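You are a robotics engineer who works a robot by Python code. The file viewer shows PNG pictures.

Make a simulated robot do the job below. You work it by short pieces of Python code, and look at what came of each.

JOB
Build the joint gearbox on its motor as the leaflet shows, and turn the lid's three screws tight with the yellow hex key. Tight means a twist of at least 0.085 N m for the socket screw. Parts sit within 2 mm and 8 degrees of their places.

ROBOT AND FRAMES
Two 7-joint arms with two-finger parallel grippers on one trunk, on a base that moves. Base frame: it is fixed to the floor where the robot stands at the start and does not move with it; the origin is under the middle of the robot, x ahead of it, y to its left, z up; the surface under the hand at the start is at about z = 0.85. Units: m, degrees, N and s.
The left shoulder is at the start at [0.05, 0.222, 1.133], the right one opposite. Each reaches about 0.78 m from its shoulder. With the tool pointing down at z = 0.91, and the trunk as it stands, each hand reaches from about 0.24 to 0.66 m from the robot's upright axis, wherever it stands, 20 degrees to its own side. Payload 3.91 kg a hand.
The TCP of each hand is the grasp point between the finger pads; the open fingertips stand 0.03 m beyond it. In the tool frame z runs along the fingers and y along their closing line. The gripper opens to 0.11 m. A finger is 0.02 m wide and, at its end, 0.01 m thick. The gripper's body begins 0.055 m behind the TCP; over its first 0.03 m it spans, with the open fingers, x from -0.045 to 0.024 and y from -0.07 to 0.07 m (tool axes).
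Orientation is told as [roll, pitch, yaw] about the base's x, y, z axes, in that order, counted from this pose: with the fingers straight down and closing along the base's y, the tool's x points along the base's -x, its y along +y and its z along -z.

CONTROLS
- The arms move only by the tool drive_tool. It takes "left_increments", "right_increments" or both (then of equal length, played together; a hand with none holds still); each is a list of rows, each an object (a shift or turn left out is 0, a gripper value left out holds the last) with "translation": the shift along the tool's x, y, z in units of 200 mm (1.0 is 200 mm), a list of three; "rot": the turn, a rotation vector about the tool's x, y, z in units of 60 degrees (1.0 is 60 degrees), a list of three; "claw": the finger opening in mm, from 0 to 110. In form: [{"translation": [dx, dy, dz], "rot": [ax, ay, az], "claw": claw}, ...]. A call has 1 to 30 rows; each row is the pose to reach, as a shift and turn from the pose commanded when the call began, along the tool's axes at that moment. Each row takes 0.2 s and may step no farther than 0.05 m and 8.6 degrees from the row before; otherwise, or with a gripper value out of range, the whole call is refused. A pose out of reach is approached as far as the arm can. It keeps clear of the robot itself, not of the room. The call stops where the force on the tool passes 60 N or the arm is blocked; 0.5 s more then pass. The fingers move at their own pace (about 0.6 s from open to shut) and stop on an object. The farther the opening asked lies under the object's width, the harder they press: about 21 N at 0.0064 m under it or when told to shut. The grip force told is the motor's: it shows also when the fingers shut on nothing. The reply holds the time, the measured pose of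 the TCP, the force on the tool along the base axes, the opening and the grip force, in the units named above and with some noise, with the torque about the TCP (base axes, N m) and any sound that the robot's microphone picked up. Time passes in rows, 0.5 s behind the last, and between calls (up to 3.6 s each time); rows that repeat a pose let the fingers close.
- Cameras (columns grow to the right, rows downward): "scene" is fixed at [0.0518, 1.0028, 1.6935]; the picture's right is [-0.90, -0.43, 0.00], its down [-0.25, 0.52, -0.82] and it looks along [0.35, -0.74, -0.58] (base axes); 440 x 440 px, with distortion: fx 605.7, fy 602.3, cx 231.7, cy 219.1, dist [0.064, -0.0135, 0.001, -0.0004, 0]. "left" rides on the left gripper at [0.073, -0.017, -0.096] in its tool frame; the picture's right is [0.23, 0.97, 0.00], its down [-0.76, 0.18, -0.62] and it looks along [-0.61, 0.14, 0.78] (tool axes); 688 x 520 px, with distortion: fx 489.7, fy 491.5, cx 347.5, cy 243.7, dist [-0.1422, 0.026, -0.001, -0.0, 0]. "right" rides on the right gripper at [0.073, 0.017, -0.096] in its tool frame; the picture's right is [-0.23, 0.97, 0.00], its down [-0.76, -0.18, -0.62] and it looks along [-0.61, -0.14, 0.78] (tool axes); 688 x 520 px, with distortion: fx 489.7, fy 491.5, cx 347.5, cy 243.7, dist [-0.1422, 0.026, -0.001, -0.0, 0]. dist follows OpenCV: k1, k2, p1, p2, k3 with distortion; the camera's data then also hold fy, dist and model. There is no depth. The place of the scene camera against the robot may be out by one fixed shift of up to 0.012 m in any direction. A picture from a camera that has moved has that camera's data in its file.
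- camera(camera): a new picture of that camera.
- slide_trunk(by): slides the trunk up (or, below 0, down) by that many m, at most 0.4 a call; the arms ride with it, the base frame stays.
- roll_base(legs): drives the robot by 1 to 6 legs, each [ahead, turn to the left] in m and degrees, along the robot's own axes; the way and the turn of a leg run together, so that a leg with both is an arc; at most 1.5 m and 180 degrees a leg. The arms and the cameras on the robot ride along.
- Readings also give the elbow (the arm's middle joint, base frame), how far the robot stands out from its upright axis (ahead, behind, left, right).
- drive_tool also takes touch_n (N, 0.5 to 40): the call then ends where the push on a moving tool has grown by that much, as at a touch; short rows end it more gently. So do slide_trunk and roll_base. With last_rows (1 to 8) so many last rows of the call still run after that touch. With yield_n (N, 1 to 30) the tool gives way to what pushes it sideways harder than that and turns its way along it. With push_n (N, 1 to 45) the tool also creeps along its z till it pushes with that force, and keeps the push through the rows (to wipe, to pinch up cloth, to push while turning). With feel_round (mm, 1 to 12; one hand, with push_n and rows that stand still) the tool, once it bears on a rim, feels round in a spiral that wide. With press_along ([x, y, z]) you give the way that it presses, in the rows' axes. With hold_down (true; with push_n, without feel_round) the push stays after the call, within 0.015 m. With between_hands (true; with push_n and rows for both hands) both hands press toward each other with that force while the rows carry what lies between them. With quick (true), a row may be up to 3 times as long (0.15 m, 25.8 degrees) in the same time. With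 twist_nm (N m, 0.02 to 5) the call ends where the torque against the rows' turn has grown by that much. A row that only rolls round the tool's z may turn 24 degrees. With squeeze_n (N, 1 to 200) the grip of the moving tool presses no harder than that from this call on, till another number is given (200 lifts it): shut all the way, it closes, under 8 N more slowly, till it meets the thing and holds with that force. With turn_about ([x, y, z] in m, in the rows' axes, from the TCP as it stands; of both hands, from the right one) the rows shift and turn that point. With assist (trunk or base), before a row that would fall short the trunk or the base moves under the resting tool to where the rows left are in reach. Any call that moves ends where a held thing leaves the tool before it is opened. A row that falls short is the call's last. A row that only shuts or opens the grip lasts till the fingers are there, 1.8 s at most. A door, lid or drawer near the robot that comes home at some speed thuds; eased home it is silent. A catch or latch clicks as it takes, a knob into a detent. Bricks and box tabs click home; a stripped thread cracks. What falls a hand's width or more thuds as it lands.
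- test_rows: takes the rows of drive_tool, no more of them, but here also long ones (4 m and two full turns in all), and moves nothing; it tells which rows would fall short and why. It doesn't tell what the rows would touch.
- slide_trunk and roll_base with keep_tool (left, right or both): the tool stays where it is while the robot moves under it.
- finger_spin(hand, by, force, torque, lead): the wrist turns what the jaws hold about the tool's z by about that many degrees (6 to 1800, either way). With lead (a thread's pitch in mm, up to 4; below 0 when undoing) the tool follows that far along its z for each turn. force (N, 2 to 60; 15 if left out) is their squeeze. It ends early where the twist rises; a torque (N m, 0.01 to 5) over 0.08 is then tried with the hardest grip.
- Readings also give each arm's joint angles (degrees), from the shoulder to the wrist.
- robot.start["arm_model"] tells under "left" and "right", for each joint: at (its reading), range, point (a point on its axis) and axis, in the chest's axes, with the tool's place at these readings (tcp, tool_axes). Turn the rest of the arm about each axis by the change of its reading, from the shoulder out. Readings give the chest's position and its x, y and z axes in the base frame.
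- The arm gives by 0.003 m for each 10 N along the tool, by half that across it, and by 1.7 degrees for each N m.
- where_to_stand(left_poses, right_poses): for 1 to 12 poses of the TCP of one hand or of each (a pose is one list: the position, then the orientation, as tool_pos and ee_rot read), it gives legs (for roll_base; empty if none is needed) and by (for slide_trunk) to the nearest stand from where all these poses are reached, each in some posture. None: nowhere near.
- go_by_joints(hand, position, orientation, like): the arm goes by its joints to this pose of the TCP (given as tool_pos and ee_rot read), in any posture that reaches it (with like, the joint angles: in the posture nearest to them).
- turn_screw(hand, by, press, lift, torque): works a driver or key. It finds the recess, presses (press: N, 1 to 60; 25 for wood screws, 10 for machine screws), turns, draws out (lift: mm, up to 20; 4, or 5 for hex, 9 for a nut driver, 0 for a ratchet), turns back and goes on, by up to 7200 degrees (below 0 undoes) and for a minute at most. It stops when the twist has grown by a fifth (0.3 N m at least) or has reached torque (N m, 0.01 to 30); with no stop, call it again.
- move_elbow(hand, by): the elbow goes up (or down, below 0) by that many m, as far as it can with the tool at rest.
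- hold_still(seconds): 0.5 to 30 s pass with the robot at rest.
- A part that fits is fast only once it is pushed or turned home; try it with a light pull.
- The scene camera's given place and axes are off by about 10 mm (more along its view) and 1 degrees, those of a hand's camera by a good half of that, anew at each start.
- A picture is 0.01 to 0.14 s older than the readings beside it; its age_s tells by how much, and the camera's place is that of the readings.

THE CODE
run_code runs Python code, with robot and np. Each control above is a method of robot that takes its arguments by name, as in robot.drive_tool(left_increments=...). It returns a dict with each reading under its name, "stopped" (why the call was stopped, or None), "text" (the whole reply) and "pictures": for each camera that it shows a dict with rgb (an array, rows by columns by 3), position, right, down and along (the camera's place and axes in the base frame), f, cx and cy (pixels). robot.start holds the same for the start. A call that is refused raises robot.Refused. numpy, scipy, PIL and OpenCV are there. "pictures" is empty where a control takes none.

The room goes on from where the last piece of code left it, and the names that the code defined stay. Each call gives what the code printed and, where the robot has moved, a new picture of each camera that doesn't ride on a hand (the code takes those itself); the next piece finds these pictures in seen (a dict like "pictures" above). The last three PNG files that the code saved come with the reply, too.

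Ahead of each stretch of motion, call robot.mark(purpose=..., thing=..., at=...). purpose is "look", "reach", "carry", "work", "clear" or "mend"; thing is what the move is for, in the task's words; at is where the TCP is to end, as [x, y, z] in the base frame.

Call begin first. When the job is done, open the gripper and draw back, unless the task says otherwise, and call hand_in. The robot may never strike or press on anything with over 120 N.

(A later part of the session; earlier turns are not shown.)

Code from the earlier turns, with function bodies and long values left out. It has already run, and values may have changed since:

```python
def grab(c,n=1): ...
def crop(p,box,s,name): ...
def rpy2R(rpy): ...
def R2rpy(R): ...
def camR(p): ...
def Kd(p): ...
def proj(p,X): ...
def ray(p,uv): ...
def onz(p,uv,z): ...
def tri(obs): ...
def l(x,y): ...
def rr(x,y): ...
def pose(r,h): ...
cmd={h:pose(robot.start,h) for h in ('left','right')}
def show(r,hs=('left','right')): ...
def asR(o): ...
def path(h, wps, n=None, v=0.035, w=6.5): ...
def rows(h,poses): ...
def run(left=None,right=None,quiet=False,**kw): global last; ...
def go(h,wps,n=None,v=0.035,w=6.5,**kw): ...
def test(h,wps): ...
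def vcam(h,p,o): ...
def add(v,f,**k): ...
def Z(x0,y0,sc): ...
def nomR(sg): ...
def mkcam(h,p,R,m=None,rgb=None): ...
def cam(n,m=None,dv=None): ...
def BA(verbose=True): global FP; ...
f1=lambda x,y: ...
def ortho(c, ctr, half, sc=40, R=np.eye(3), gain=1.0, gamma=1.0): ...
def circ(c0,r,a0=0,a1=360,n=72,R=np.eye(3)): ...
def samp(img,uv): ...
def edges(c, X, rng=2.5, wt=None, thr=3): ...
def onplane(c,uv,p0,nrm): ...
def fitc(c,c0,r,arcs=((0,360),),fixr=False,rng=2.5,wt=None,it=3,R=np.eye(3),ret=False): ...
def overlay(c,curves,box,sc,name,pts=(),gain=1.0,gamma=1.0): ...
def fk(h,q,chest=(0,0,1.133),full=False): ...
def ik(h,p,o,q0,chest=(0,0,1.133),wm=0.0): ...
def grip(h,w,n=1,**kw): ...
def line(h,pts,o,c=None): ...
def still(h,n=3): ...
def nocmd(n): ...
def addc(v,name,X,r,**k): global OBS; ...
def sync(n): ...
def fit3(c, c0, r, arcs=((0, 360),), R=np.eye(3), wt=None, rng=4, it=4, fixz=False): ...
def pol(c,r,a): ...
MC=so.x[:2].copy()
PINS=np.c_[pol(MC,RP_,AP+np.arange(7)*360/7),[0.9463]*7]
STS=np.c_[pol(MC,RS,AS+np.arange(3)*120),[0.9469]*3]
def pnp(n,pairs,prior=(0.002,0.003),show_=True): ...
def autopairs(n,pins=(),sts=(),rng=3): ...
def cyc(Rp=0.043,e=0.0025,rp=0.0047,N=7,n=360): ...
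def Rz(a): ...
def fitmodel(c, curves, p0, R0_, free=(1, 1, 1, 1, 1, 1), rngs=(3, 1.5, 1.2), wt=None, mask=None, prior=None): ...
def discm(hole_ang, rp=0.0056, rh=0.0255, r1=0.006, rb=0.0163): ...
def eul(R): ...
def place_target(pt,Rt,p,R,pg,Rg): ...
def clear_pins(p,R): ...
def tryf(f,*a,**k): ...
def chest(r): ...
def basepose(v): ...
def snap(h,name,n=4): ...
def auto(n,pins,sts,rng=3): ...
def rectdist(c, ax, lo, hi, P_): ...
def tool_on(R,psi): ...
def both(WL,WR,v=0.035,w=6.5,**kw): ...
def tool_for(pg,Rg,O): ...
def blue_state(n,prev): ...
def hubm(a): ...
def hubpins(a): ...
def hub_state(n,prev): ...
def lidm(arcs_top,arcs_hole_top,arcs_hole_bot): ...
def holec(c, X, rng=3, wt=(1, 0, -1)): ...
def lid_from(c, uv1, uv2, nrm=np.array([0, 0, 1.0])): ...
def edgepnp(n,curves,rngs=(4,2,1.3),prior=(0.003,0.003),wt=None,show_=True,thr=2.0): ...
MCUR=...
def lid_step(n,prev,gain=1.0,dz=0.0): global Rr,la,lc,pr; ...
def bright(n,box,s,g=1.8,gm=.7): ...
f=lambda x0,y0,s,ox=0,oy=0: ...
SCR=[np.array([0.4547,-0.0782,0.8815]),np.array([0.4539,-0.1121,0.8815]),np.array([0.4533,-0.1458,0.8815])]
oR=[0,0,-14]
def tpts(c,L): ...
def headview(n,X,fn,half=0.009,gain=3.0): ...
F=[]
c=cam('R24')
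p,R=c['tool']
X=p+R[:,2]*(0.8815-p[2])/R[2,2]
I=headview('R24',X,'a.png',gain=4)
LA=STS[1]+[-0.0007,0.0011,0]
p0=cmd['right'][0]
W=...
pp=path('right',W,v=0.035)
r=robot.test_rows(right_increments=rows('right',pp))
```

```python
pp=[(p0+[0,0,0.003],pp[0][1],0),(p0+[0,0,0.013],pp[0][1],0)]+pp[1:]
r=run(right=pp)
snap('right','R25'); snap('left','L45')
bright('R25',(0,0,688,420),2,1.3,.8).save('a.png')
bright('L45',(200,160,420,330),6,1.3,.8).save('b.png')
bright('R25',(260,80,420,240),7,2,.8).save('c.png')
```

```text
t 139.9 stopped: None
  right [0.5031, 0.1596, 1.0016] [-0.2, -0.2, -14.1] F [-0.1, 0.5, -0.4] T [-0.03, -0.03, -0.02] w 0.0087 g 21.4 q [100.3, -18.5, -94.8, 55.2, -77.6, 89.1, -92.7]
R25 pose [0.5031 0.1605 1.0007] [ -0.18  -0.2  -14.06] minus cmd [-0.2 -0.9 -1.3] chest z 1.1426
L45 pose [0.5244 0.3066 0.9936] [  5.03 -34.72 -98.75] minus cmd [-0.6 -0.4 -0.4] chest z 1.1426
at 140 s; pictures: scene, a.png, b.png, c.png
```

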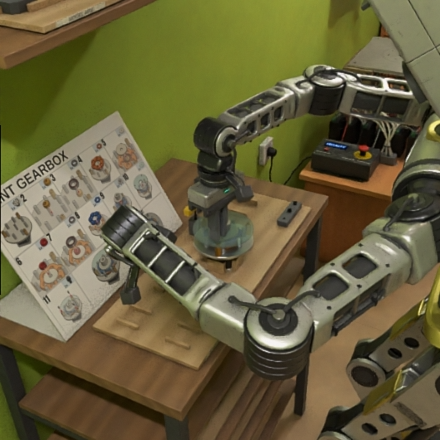

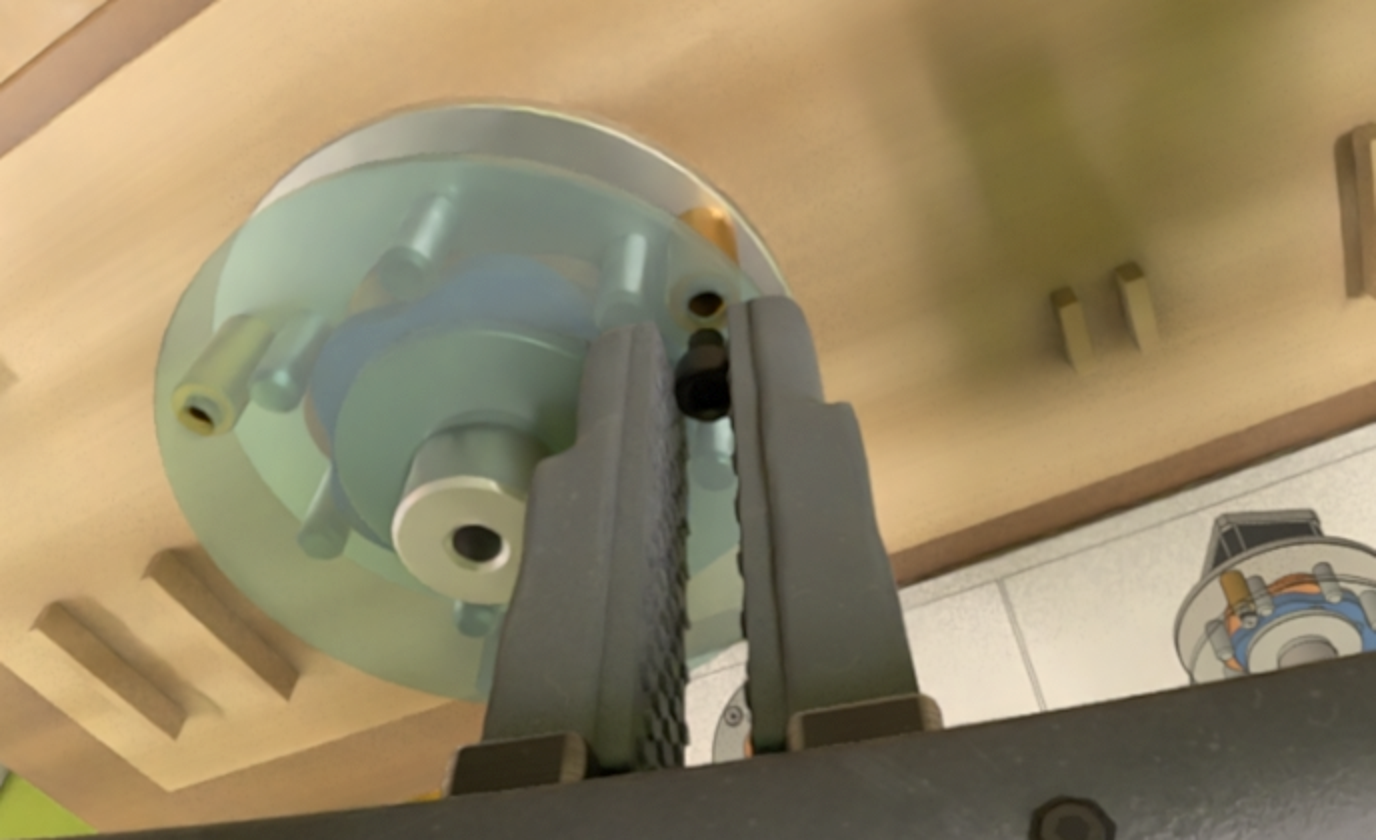

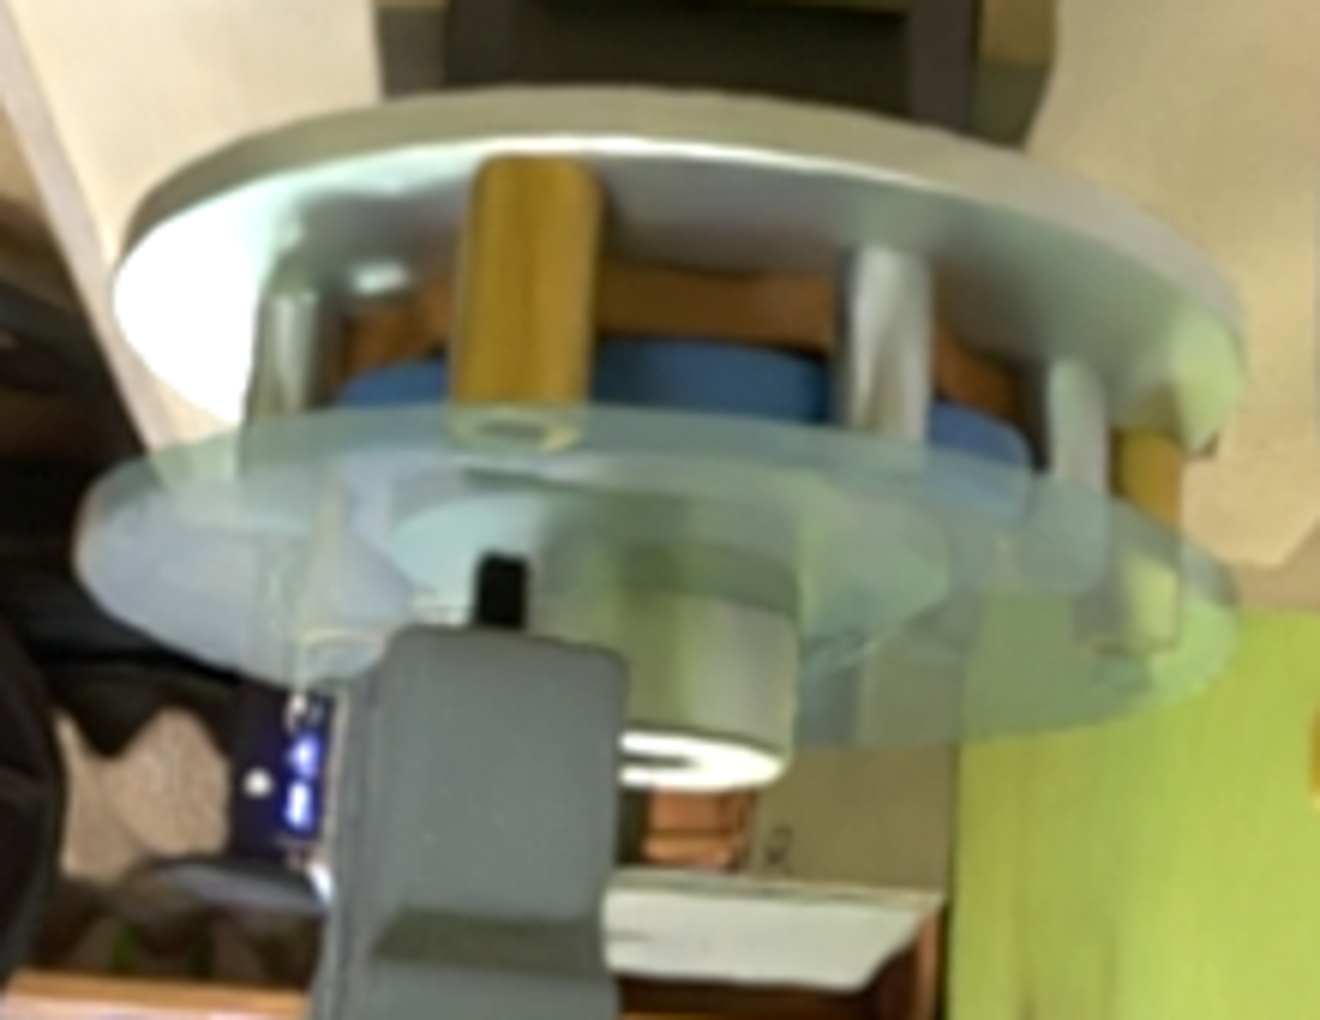

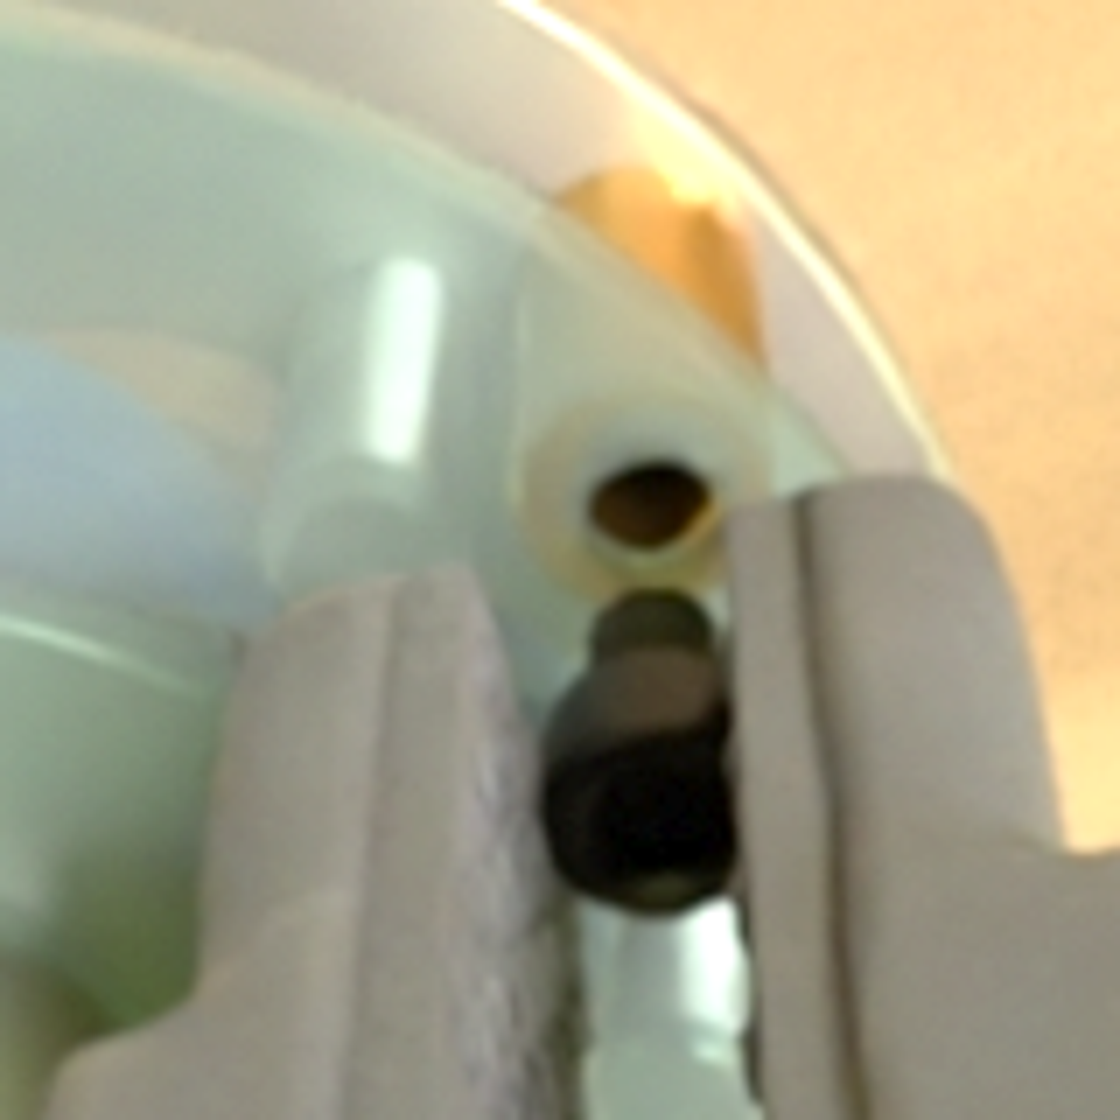

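```python
print(len(MCUR),[ (len(X),X.mean(0).round(3)) for X in MCUR])
print(PINS.round(4))
def mcurves(): 
    return [circ(s,0.006,n=36) for s in STS]+[circ(p,0.005,n=30) for p in PINS]+[circ(np.r_[MC[:2],0.9225],0.0625,n=200),circ(np.r_[MC[:2],0.9672],0.015,n=60)]
overlay(cam('R25'),mcurves()+MCUR,(70,40,410,360),4,'a.png',gain=1.3)
overlay(cam('L45'),mcurves(),(200,160,420,330),6,'b.png',gain=1.3)
```

```text
10 [(24, array([0.539, 0.146, 0.946])), (24, array([0.485, 0.081, 0.946])), (24, array([0.518, 0.064, 0.946])), (24, array([0.552, 0.08 , 0.946])), (24, array([0.504, 0.16 , 0.947])), (24, array([0.48 , 0.068, 0.947])), (20, array([0.508, 0.16 , 0.947])), (20, array([0.485, 0.067, 0.947])), (40, array([0.534, 0.166, 0.922])), (50, array([0.519, 0.049, 0.922]))]
[[0.5609 0.1159 0.9463]
 [0.5384 0.1455 0.9463]
 [0.5011 0.1464 0.9463]
 [0.4772 0.1179 0.9463]
 [0.4846 0.0814 0.9463]
 [0.5178 0.0644 0.9463]
 [0.5517 0.0797 0.9463]]
at 140 s; pictures: a.png, b.png
```

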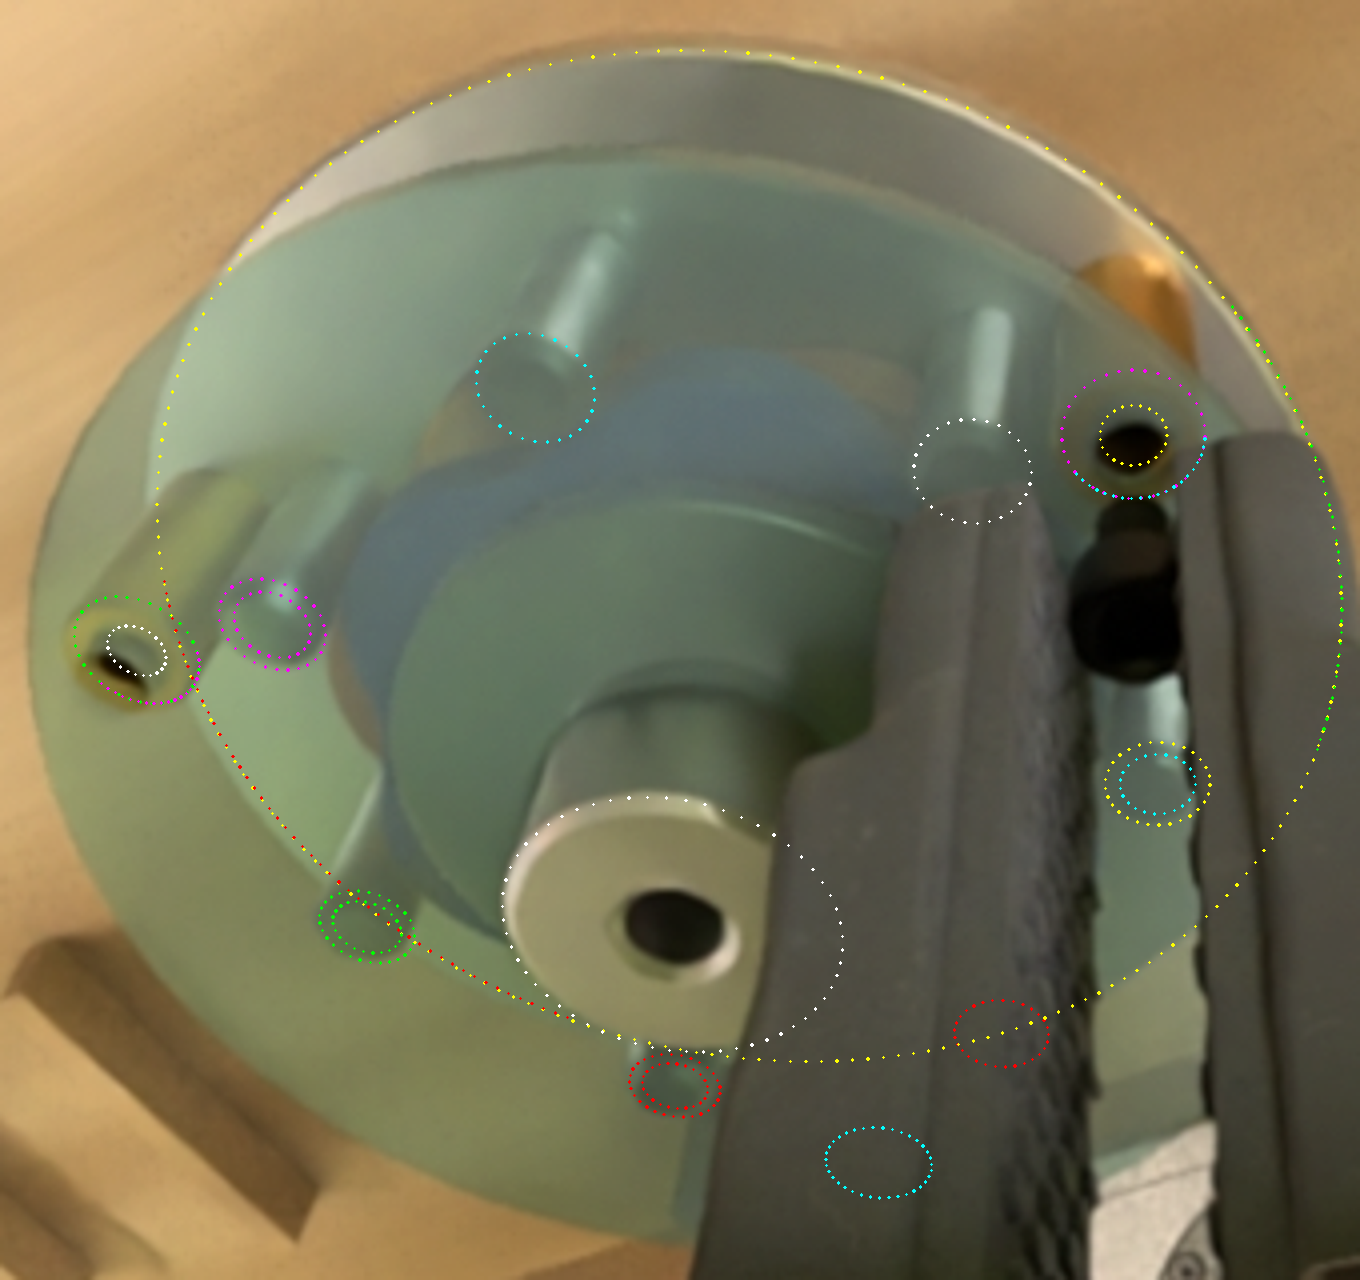

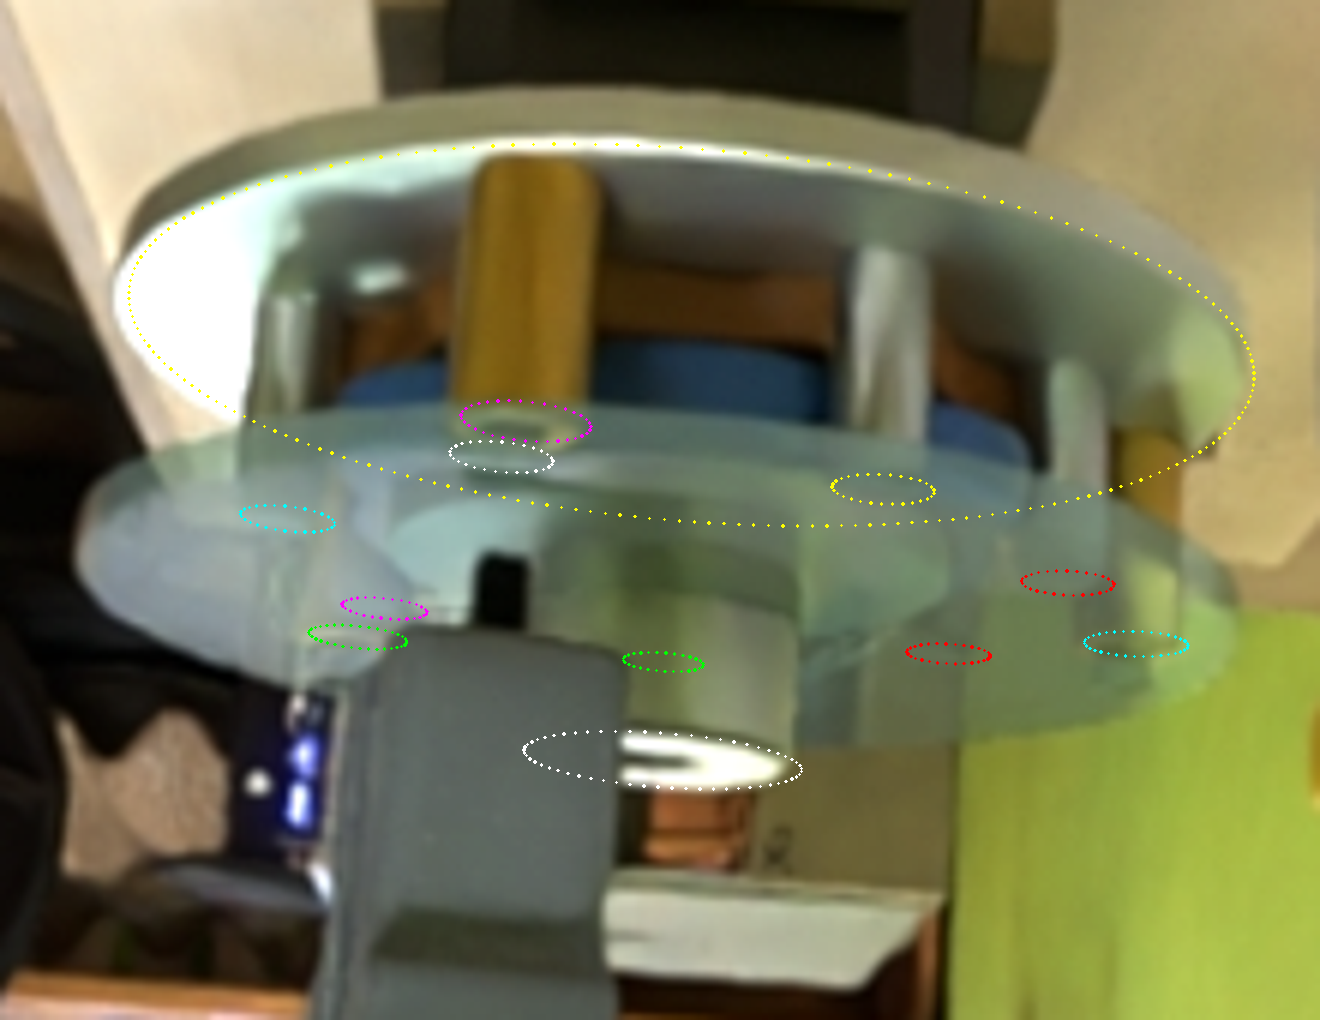

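```python
for X,cen in zip(MCUR,[PINS[1],PINS[4],PINS[5],PINS[6],STS[1],STS[2],STS[1],STS[2],np.r_[MC[:2],0],np.r_[MC[:2],0]]):
    d=X[:,:2]-cen[:2]; print(np.linalg.norm(d,axis=1).mean().round(5),X[0,2].round(4),np.degrees(np.arctan2(d[[0,-1],1],d[[0,-1],0])).round())
M0=np.r_[MC[:2],0.9225]
CA=[circ(STS[1],0.006,30,330,30),circ(STS[2],0.006,-150,30,20),circ(M0,0.0625,120,215,40),circ(M0,0.0625,-85,-25,40),circ(M0,0.0625,218,238,14),circ(PINS[4],0.0048,-120,60,14),circ(PINS[5],0.0048,-120,60,14),circ(PINS[6],0.0048,-120,30,14)]
c=edgepnp('R25',CA)
overlay(c,CA,(70,40,410,360),4,'a.png',gain=1.3)
p,R=c['tool']
cur=[circ(STS[1],0.006,n=36),circ(STS[1],0.0028,n=24),circ(LA+[0,0,0.004],0.0033,n=24),circ(p+R[:,2]*0.040,0.003,n=24),circ(p+R[:,2]*0.030,0.005,n=30),circ(p+R[:,2]*0.024,0.005,n=30)]
overlay(c,cur,(320,125,390,220),13,'b.png',gain=2,gamma=.8)
```

```text
0.0036 0.9463 [0. 0.]
0.0036 0.9463 [0. 0.]
0.0036 0.9463 [0. 0.]
0.0036 0.9463 [0. 0.]
0.0028 0.9469 [0. 0.]
0.0028 0.9469 [0. 0.]
0.006 0.9469 [-80.  60.]
0.006 0.9469 [-80.  60.]
0.0626 0.9222 [ 50. 100.]
0.0626 0.9222 [-125.  -55.]
R25 edge [0.5014 0.161  1.0019] [  0.51  -0.55 -12.97] med 0.29 130
at 140 s; pictures: a.png, b.png
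```

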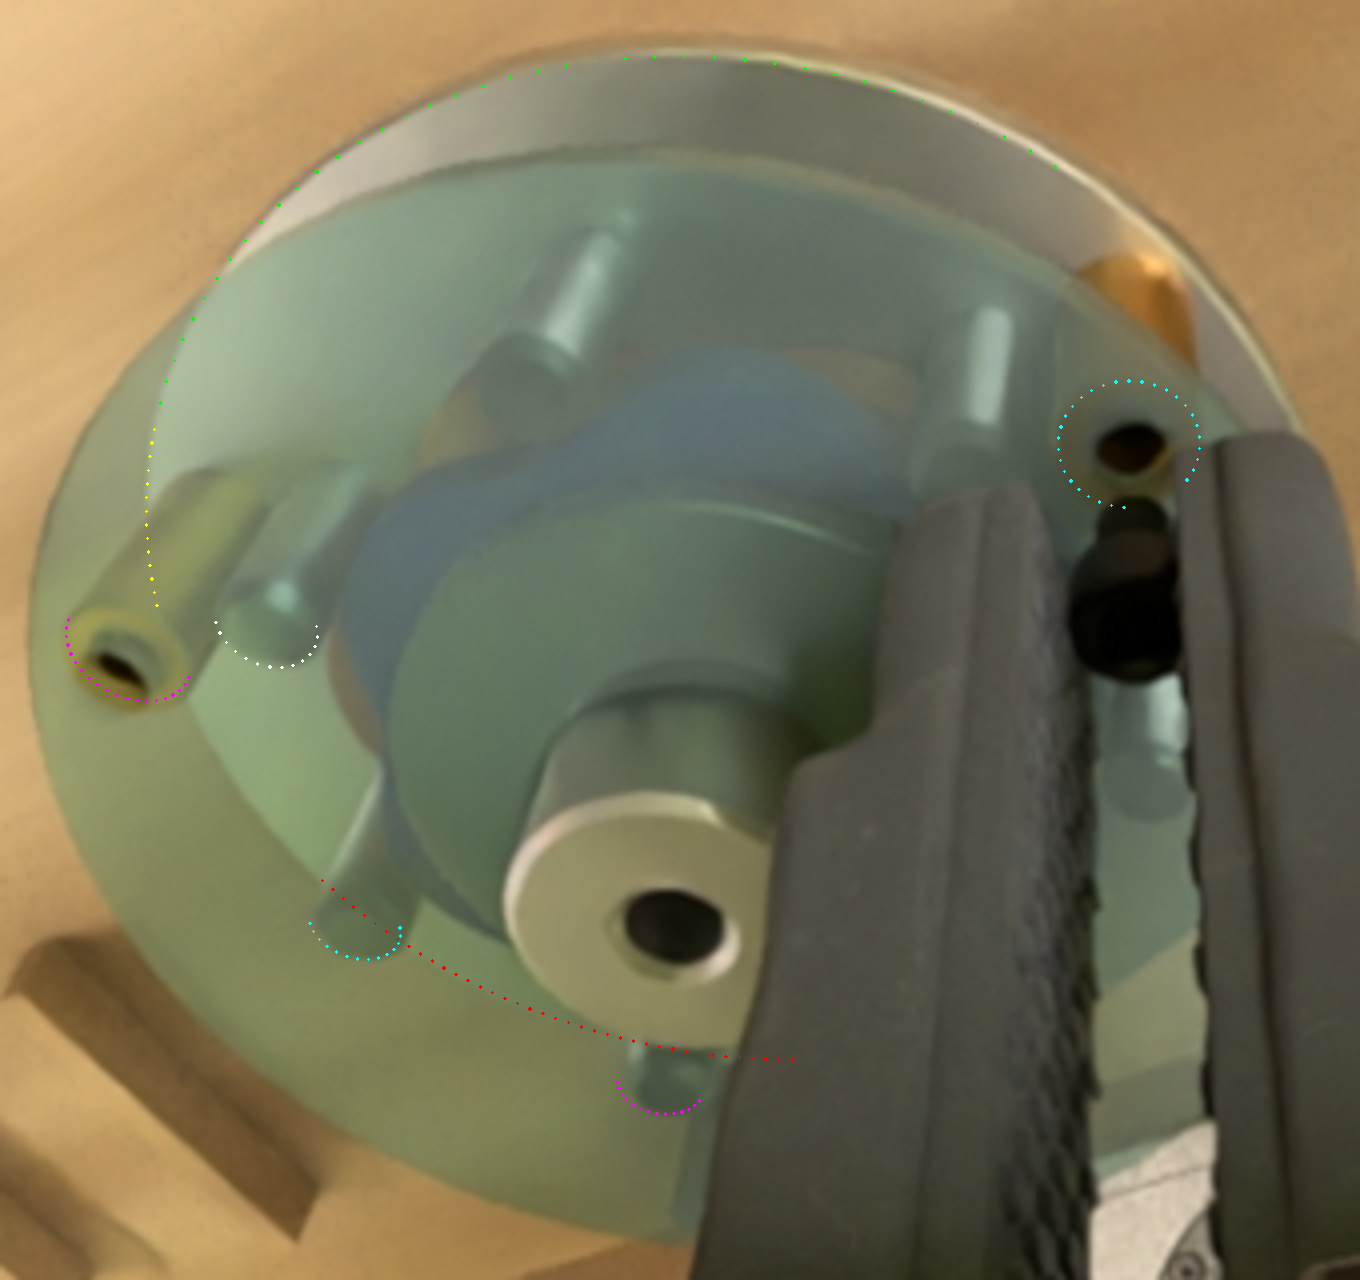

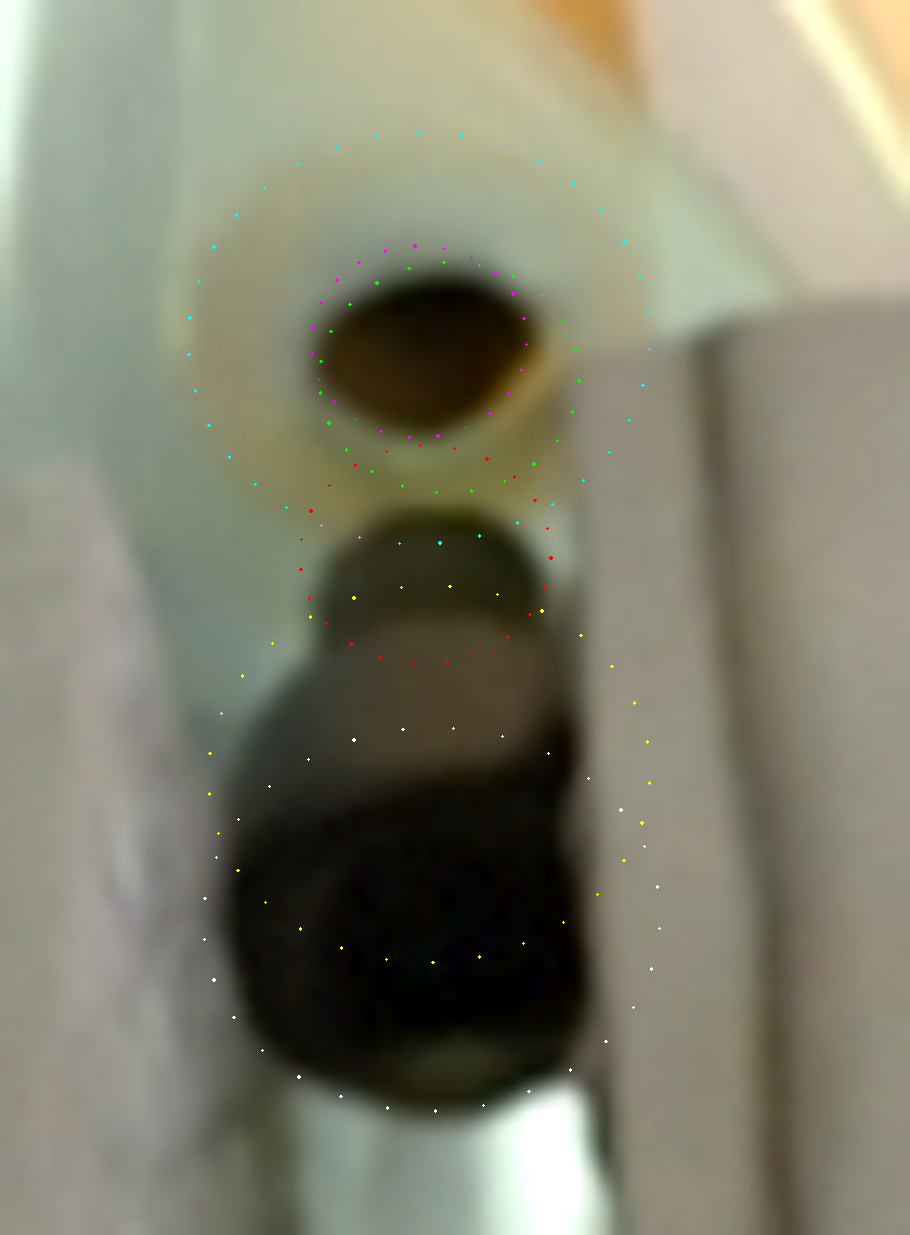

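```python
z4=f(70,40,4); z13=f(320,125,13); zl=f(200,160,6)
uA=z13(416,339)
c=pnp('R25',[(STS[1],uA)]*3+[(STS[2],z4(130,655)),(PINS[3],z4(528,392)),(PINS[4],z4(268,627)),(PINS[5],z4(362,928)),(PINS[6],z4(670,1085)),(PINS[1],z4(1148,785))])
bright('L45',(260,215,310,275),18,1.5,.8).save('c.png')
cl=pnp('L45',[(STS[1],zl(517,428))]*3+[(STS[2],zl(350,641)),(STS[0],zl(1124,648)),(np.r_[MC[:2],0.9672],zl(659,761))])
p,R=c['tool']
def scur(p,R,off=(0,0,0),L=0.010):
    o=p+R@np.array(off); return [circ(o+R[:,2]*(0.030+L),0.0027,n=24),circ(o+R[:,2]*0.030,0.005,n=30),circ(o+R[:,2]*0.024,0.005,n=30)]
cur=[circ(STS[1],0.006,n=36),circ(STS[1],0.0028,n=24),circ(LA+[0,0,0.004],0.0033,n=24)]+scur(p,R,(-0.0005,0,0))
overlay(c,cur,(320,125,390,220),13,'a.png',gain=2,gamma=.8)
overlay(cl,cur,(260,215,310,275),18,'b.png',gain=1.5,gamma=.8)
```

```text
R25 pnp [0.5024 0.1614 1.0007] [ -0.24  -0.55 -13.83] res [-0.2 -0.4 -0.2 -0.4 -0.2 -0.4  0.5 -0.4  0.6  0.6 -0.2  0.3 -0.1  0.  -0.3  0.3  0.7  0.9] rd-true [ 0.7 -1.8  0.9]
L45 pnp [0.5251 0.3085 0.9935] [  5.08 -34.73 -98.72] res [ 0.  -0.1  0.  -0.1  0.  -0.1  0.2 -0.1  0.2 -0.1 -0.8  0.6] rd-true [-0.9 -2.3  0.7]
at 140 s; pictures: c.png, a.png, b.png
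```

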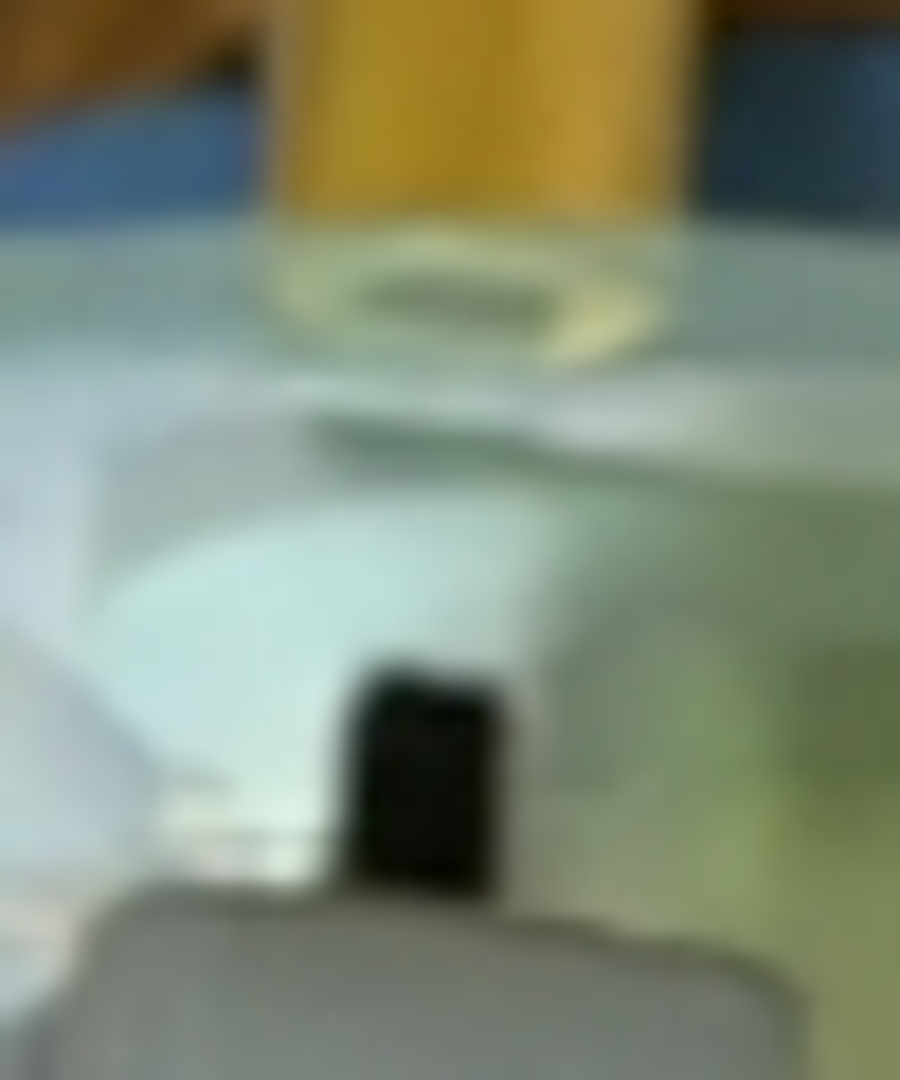

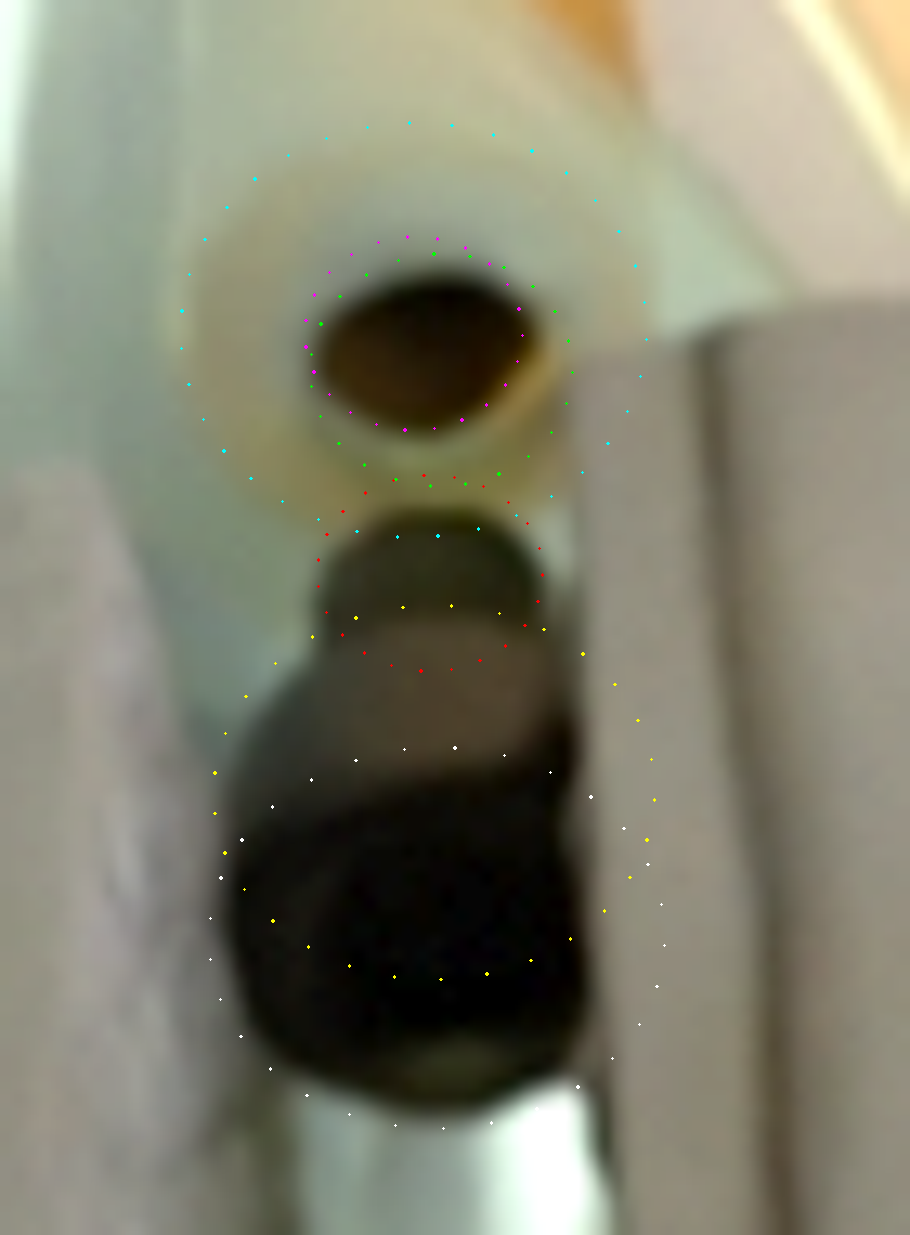

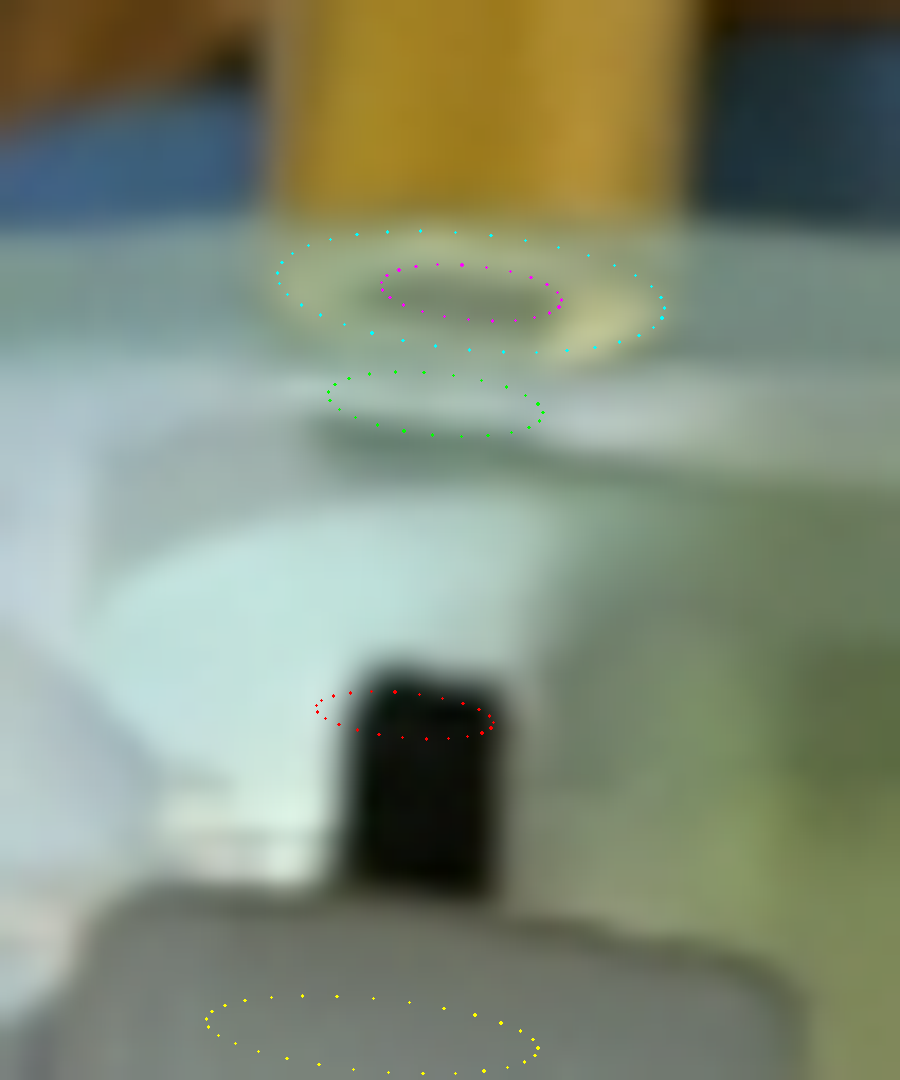

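```python
sync('R25')
p,R=cmd['right']; OS=np.array([-0.0011,0,0.0405]); tip=p+R@OS; print(tip,(tip-STS[1])*1e3)
Rv=rpy2R(oR)
def tcp_for(tip,R,OS): return np.array(tip)-R@OS
tg=[STS[1]+[-0.0004,0.0008,0.010],STS[1]+[-0.0004,0.0008,0.006],STS[1]+[-0.0004,0.0008,0.003],STS[1]+[-0.0001,0.0002,0.0005],STS[1]+[0,0,-0.002],STS[1]+[0,0,-0.004]]
r=run(right=[(tcp_for(t,Rv,OS),Rv,0) for t in tg],touch_n=4)
print(r['text'][:300])
snap('right','R26'); snap('left','L46')
bright('R26',(300,125,400,225),10,2,.8).save('a.png')
bright('L46',(255,205,315,275),15,1.5,.8).save('b.png')
```

```text
sync [-0.8891  0.0136 -1.3172] [0.5024 0.1614 1.0007] [ -0.2394  -0.5502 -13.8254]
[0.5038 0.1609 0.9602] [-0.1838  0.5936 13.2956]
t 141.5 stopped: stopped in row 6 (right hand): the force on the tool changed by as much as was asked; the commanded pose now lies on the row's line, as far along as the tool got
  right [0.5024, 0.1615, 0.9891] [0.1, 0.6, -14.1] F [-0.4, 2.8, -0.3] T [0.07, 0.02, 0.02] w 0.0087 g 20.8 q [98.8, -18.2, -95.4, 55.3, -77.9, 88.1, -93.0]
time_s: 141.5
left_tool_pos: [0.524, 0.3066, 0.994]
left_ee_rot: [5.0, -34.8, -98.7]
left_force: [-0.1, -0.6, -0.6]
left_torque: [0.0, -0.03, 0.01]
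left_width: 0.0995
left_grasp_force: 0.0
left_joint angles: [71.7, 68.8, -65.0, 90.4, 116.3, -85.4, -76.5]
left_elbow: [0.2487, 0.4925, 1.1131]
right_to
R26 pose [0.5028 0.1617 0.9889] [  0.08   0.6  -14.03] minus cmd [ 0.4  0.2 -0.2] chest z 1.1436
L46 pose [0.5242 0.3068 0.9938] [  5.02 -34.77 -98.74] minus cmd [-0.8 -0.2 -0.2] chest z 1.1436
at 142 s; pictures: scene, a.png, b.png
```

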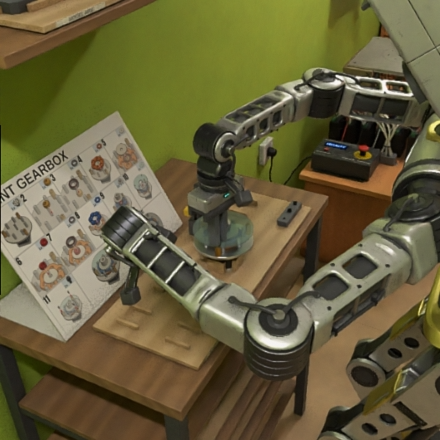

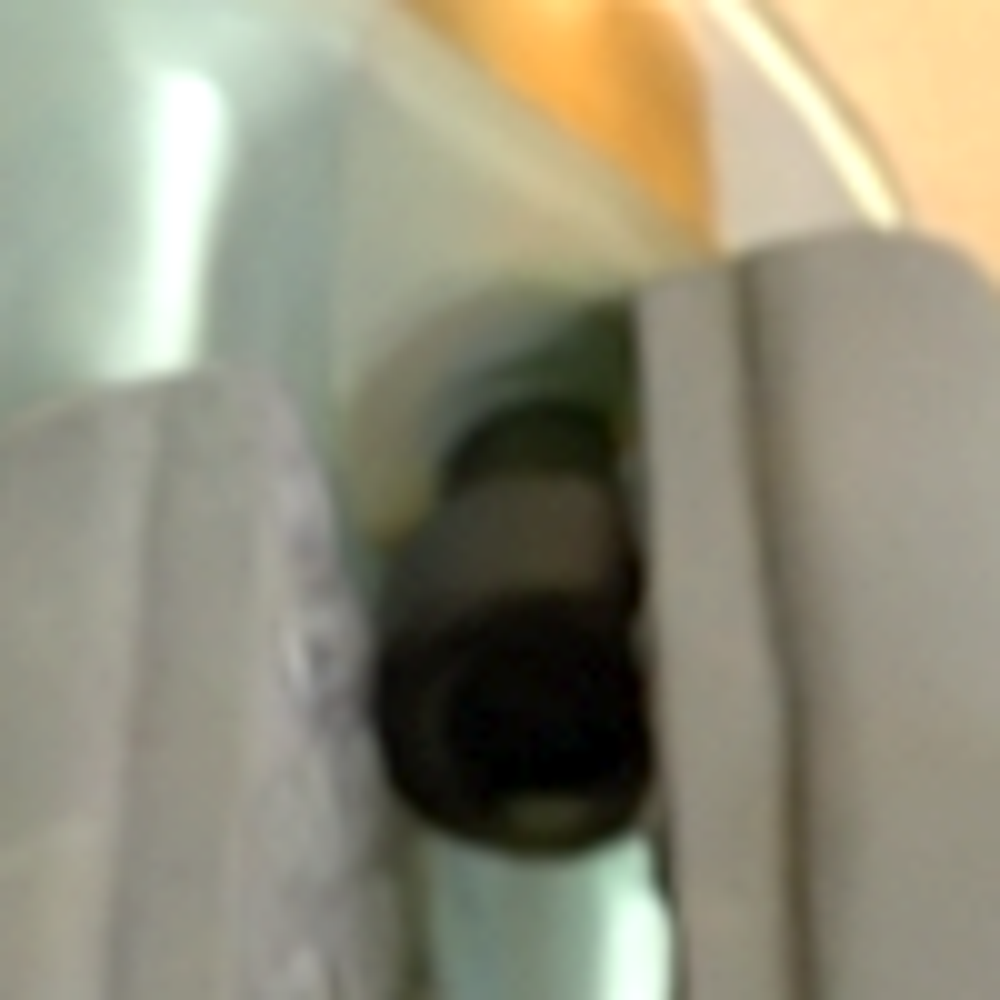

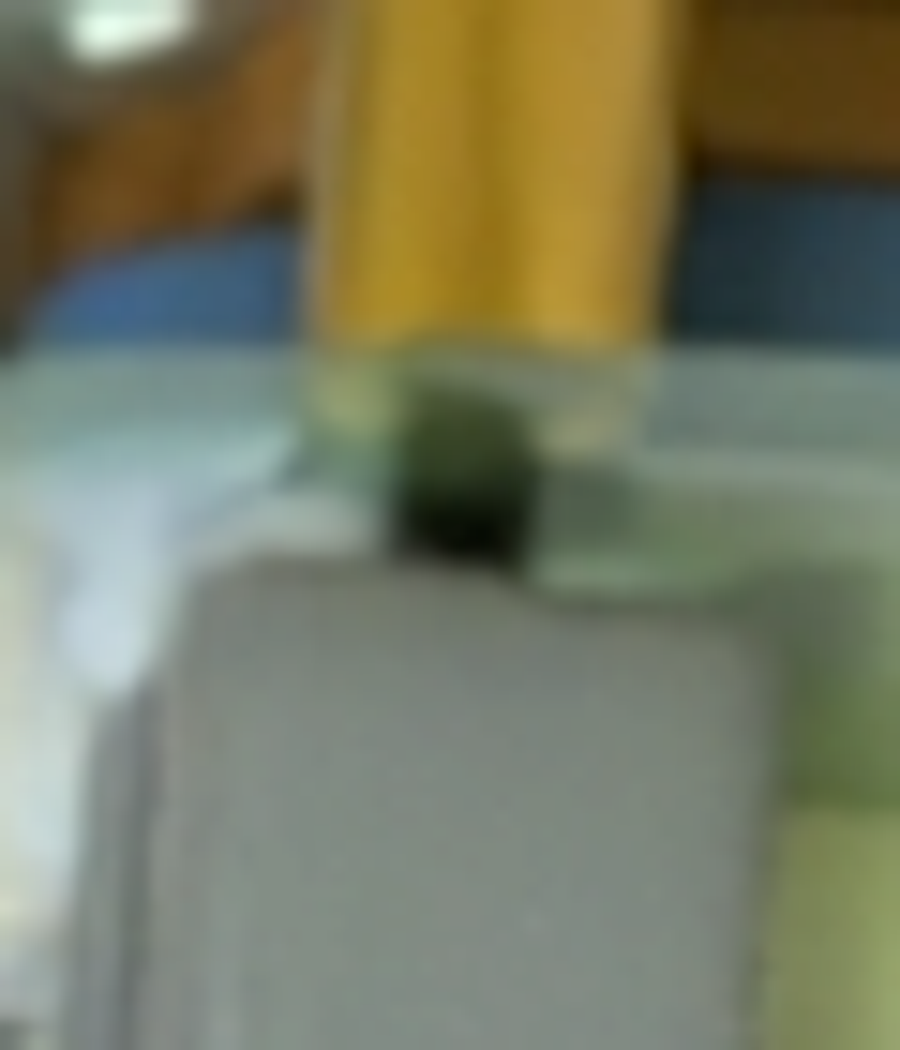

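```python
bright('R26',(50,30,410,380),3.6,1.3,.8).save('a.png')
bright('R26',(55,170,125,240),14,1.5,.8).save('b.png')
bright('R25',(70,170,140,240),14,1.5,.8).save('c.png')
```

```text
at 142 s; pictures: a.png, b.png, c.png
```

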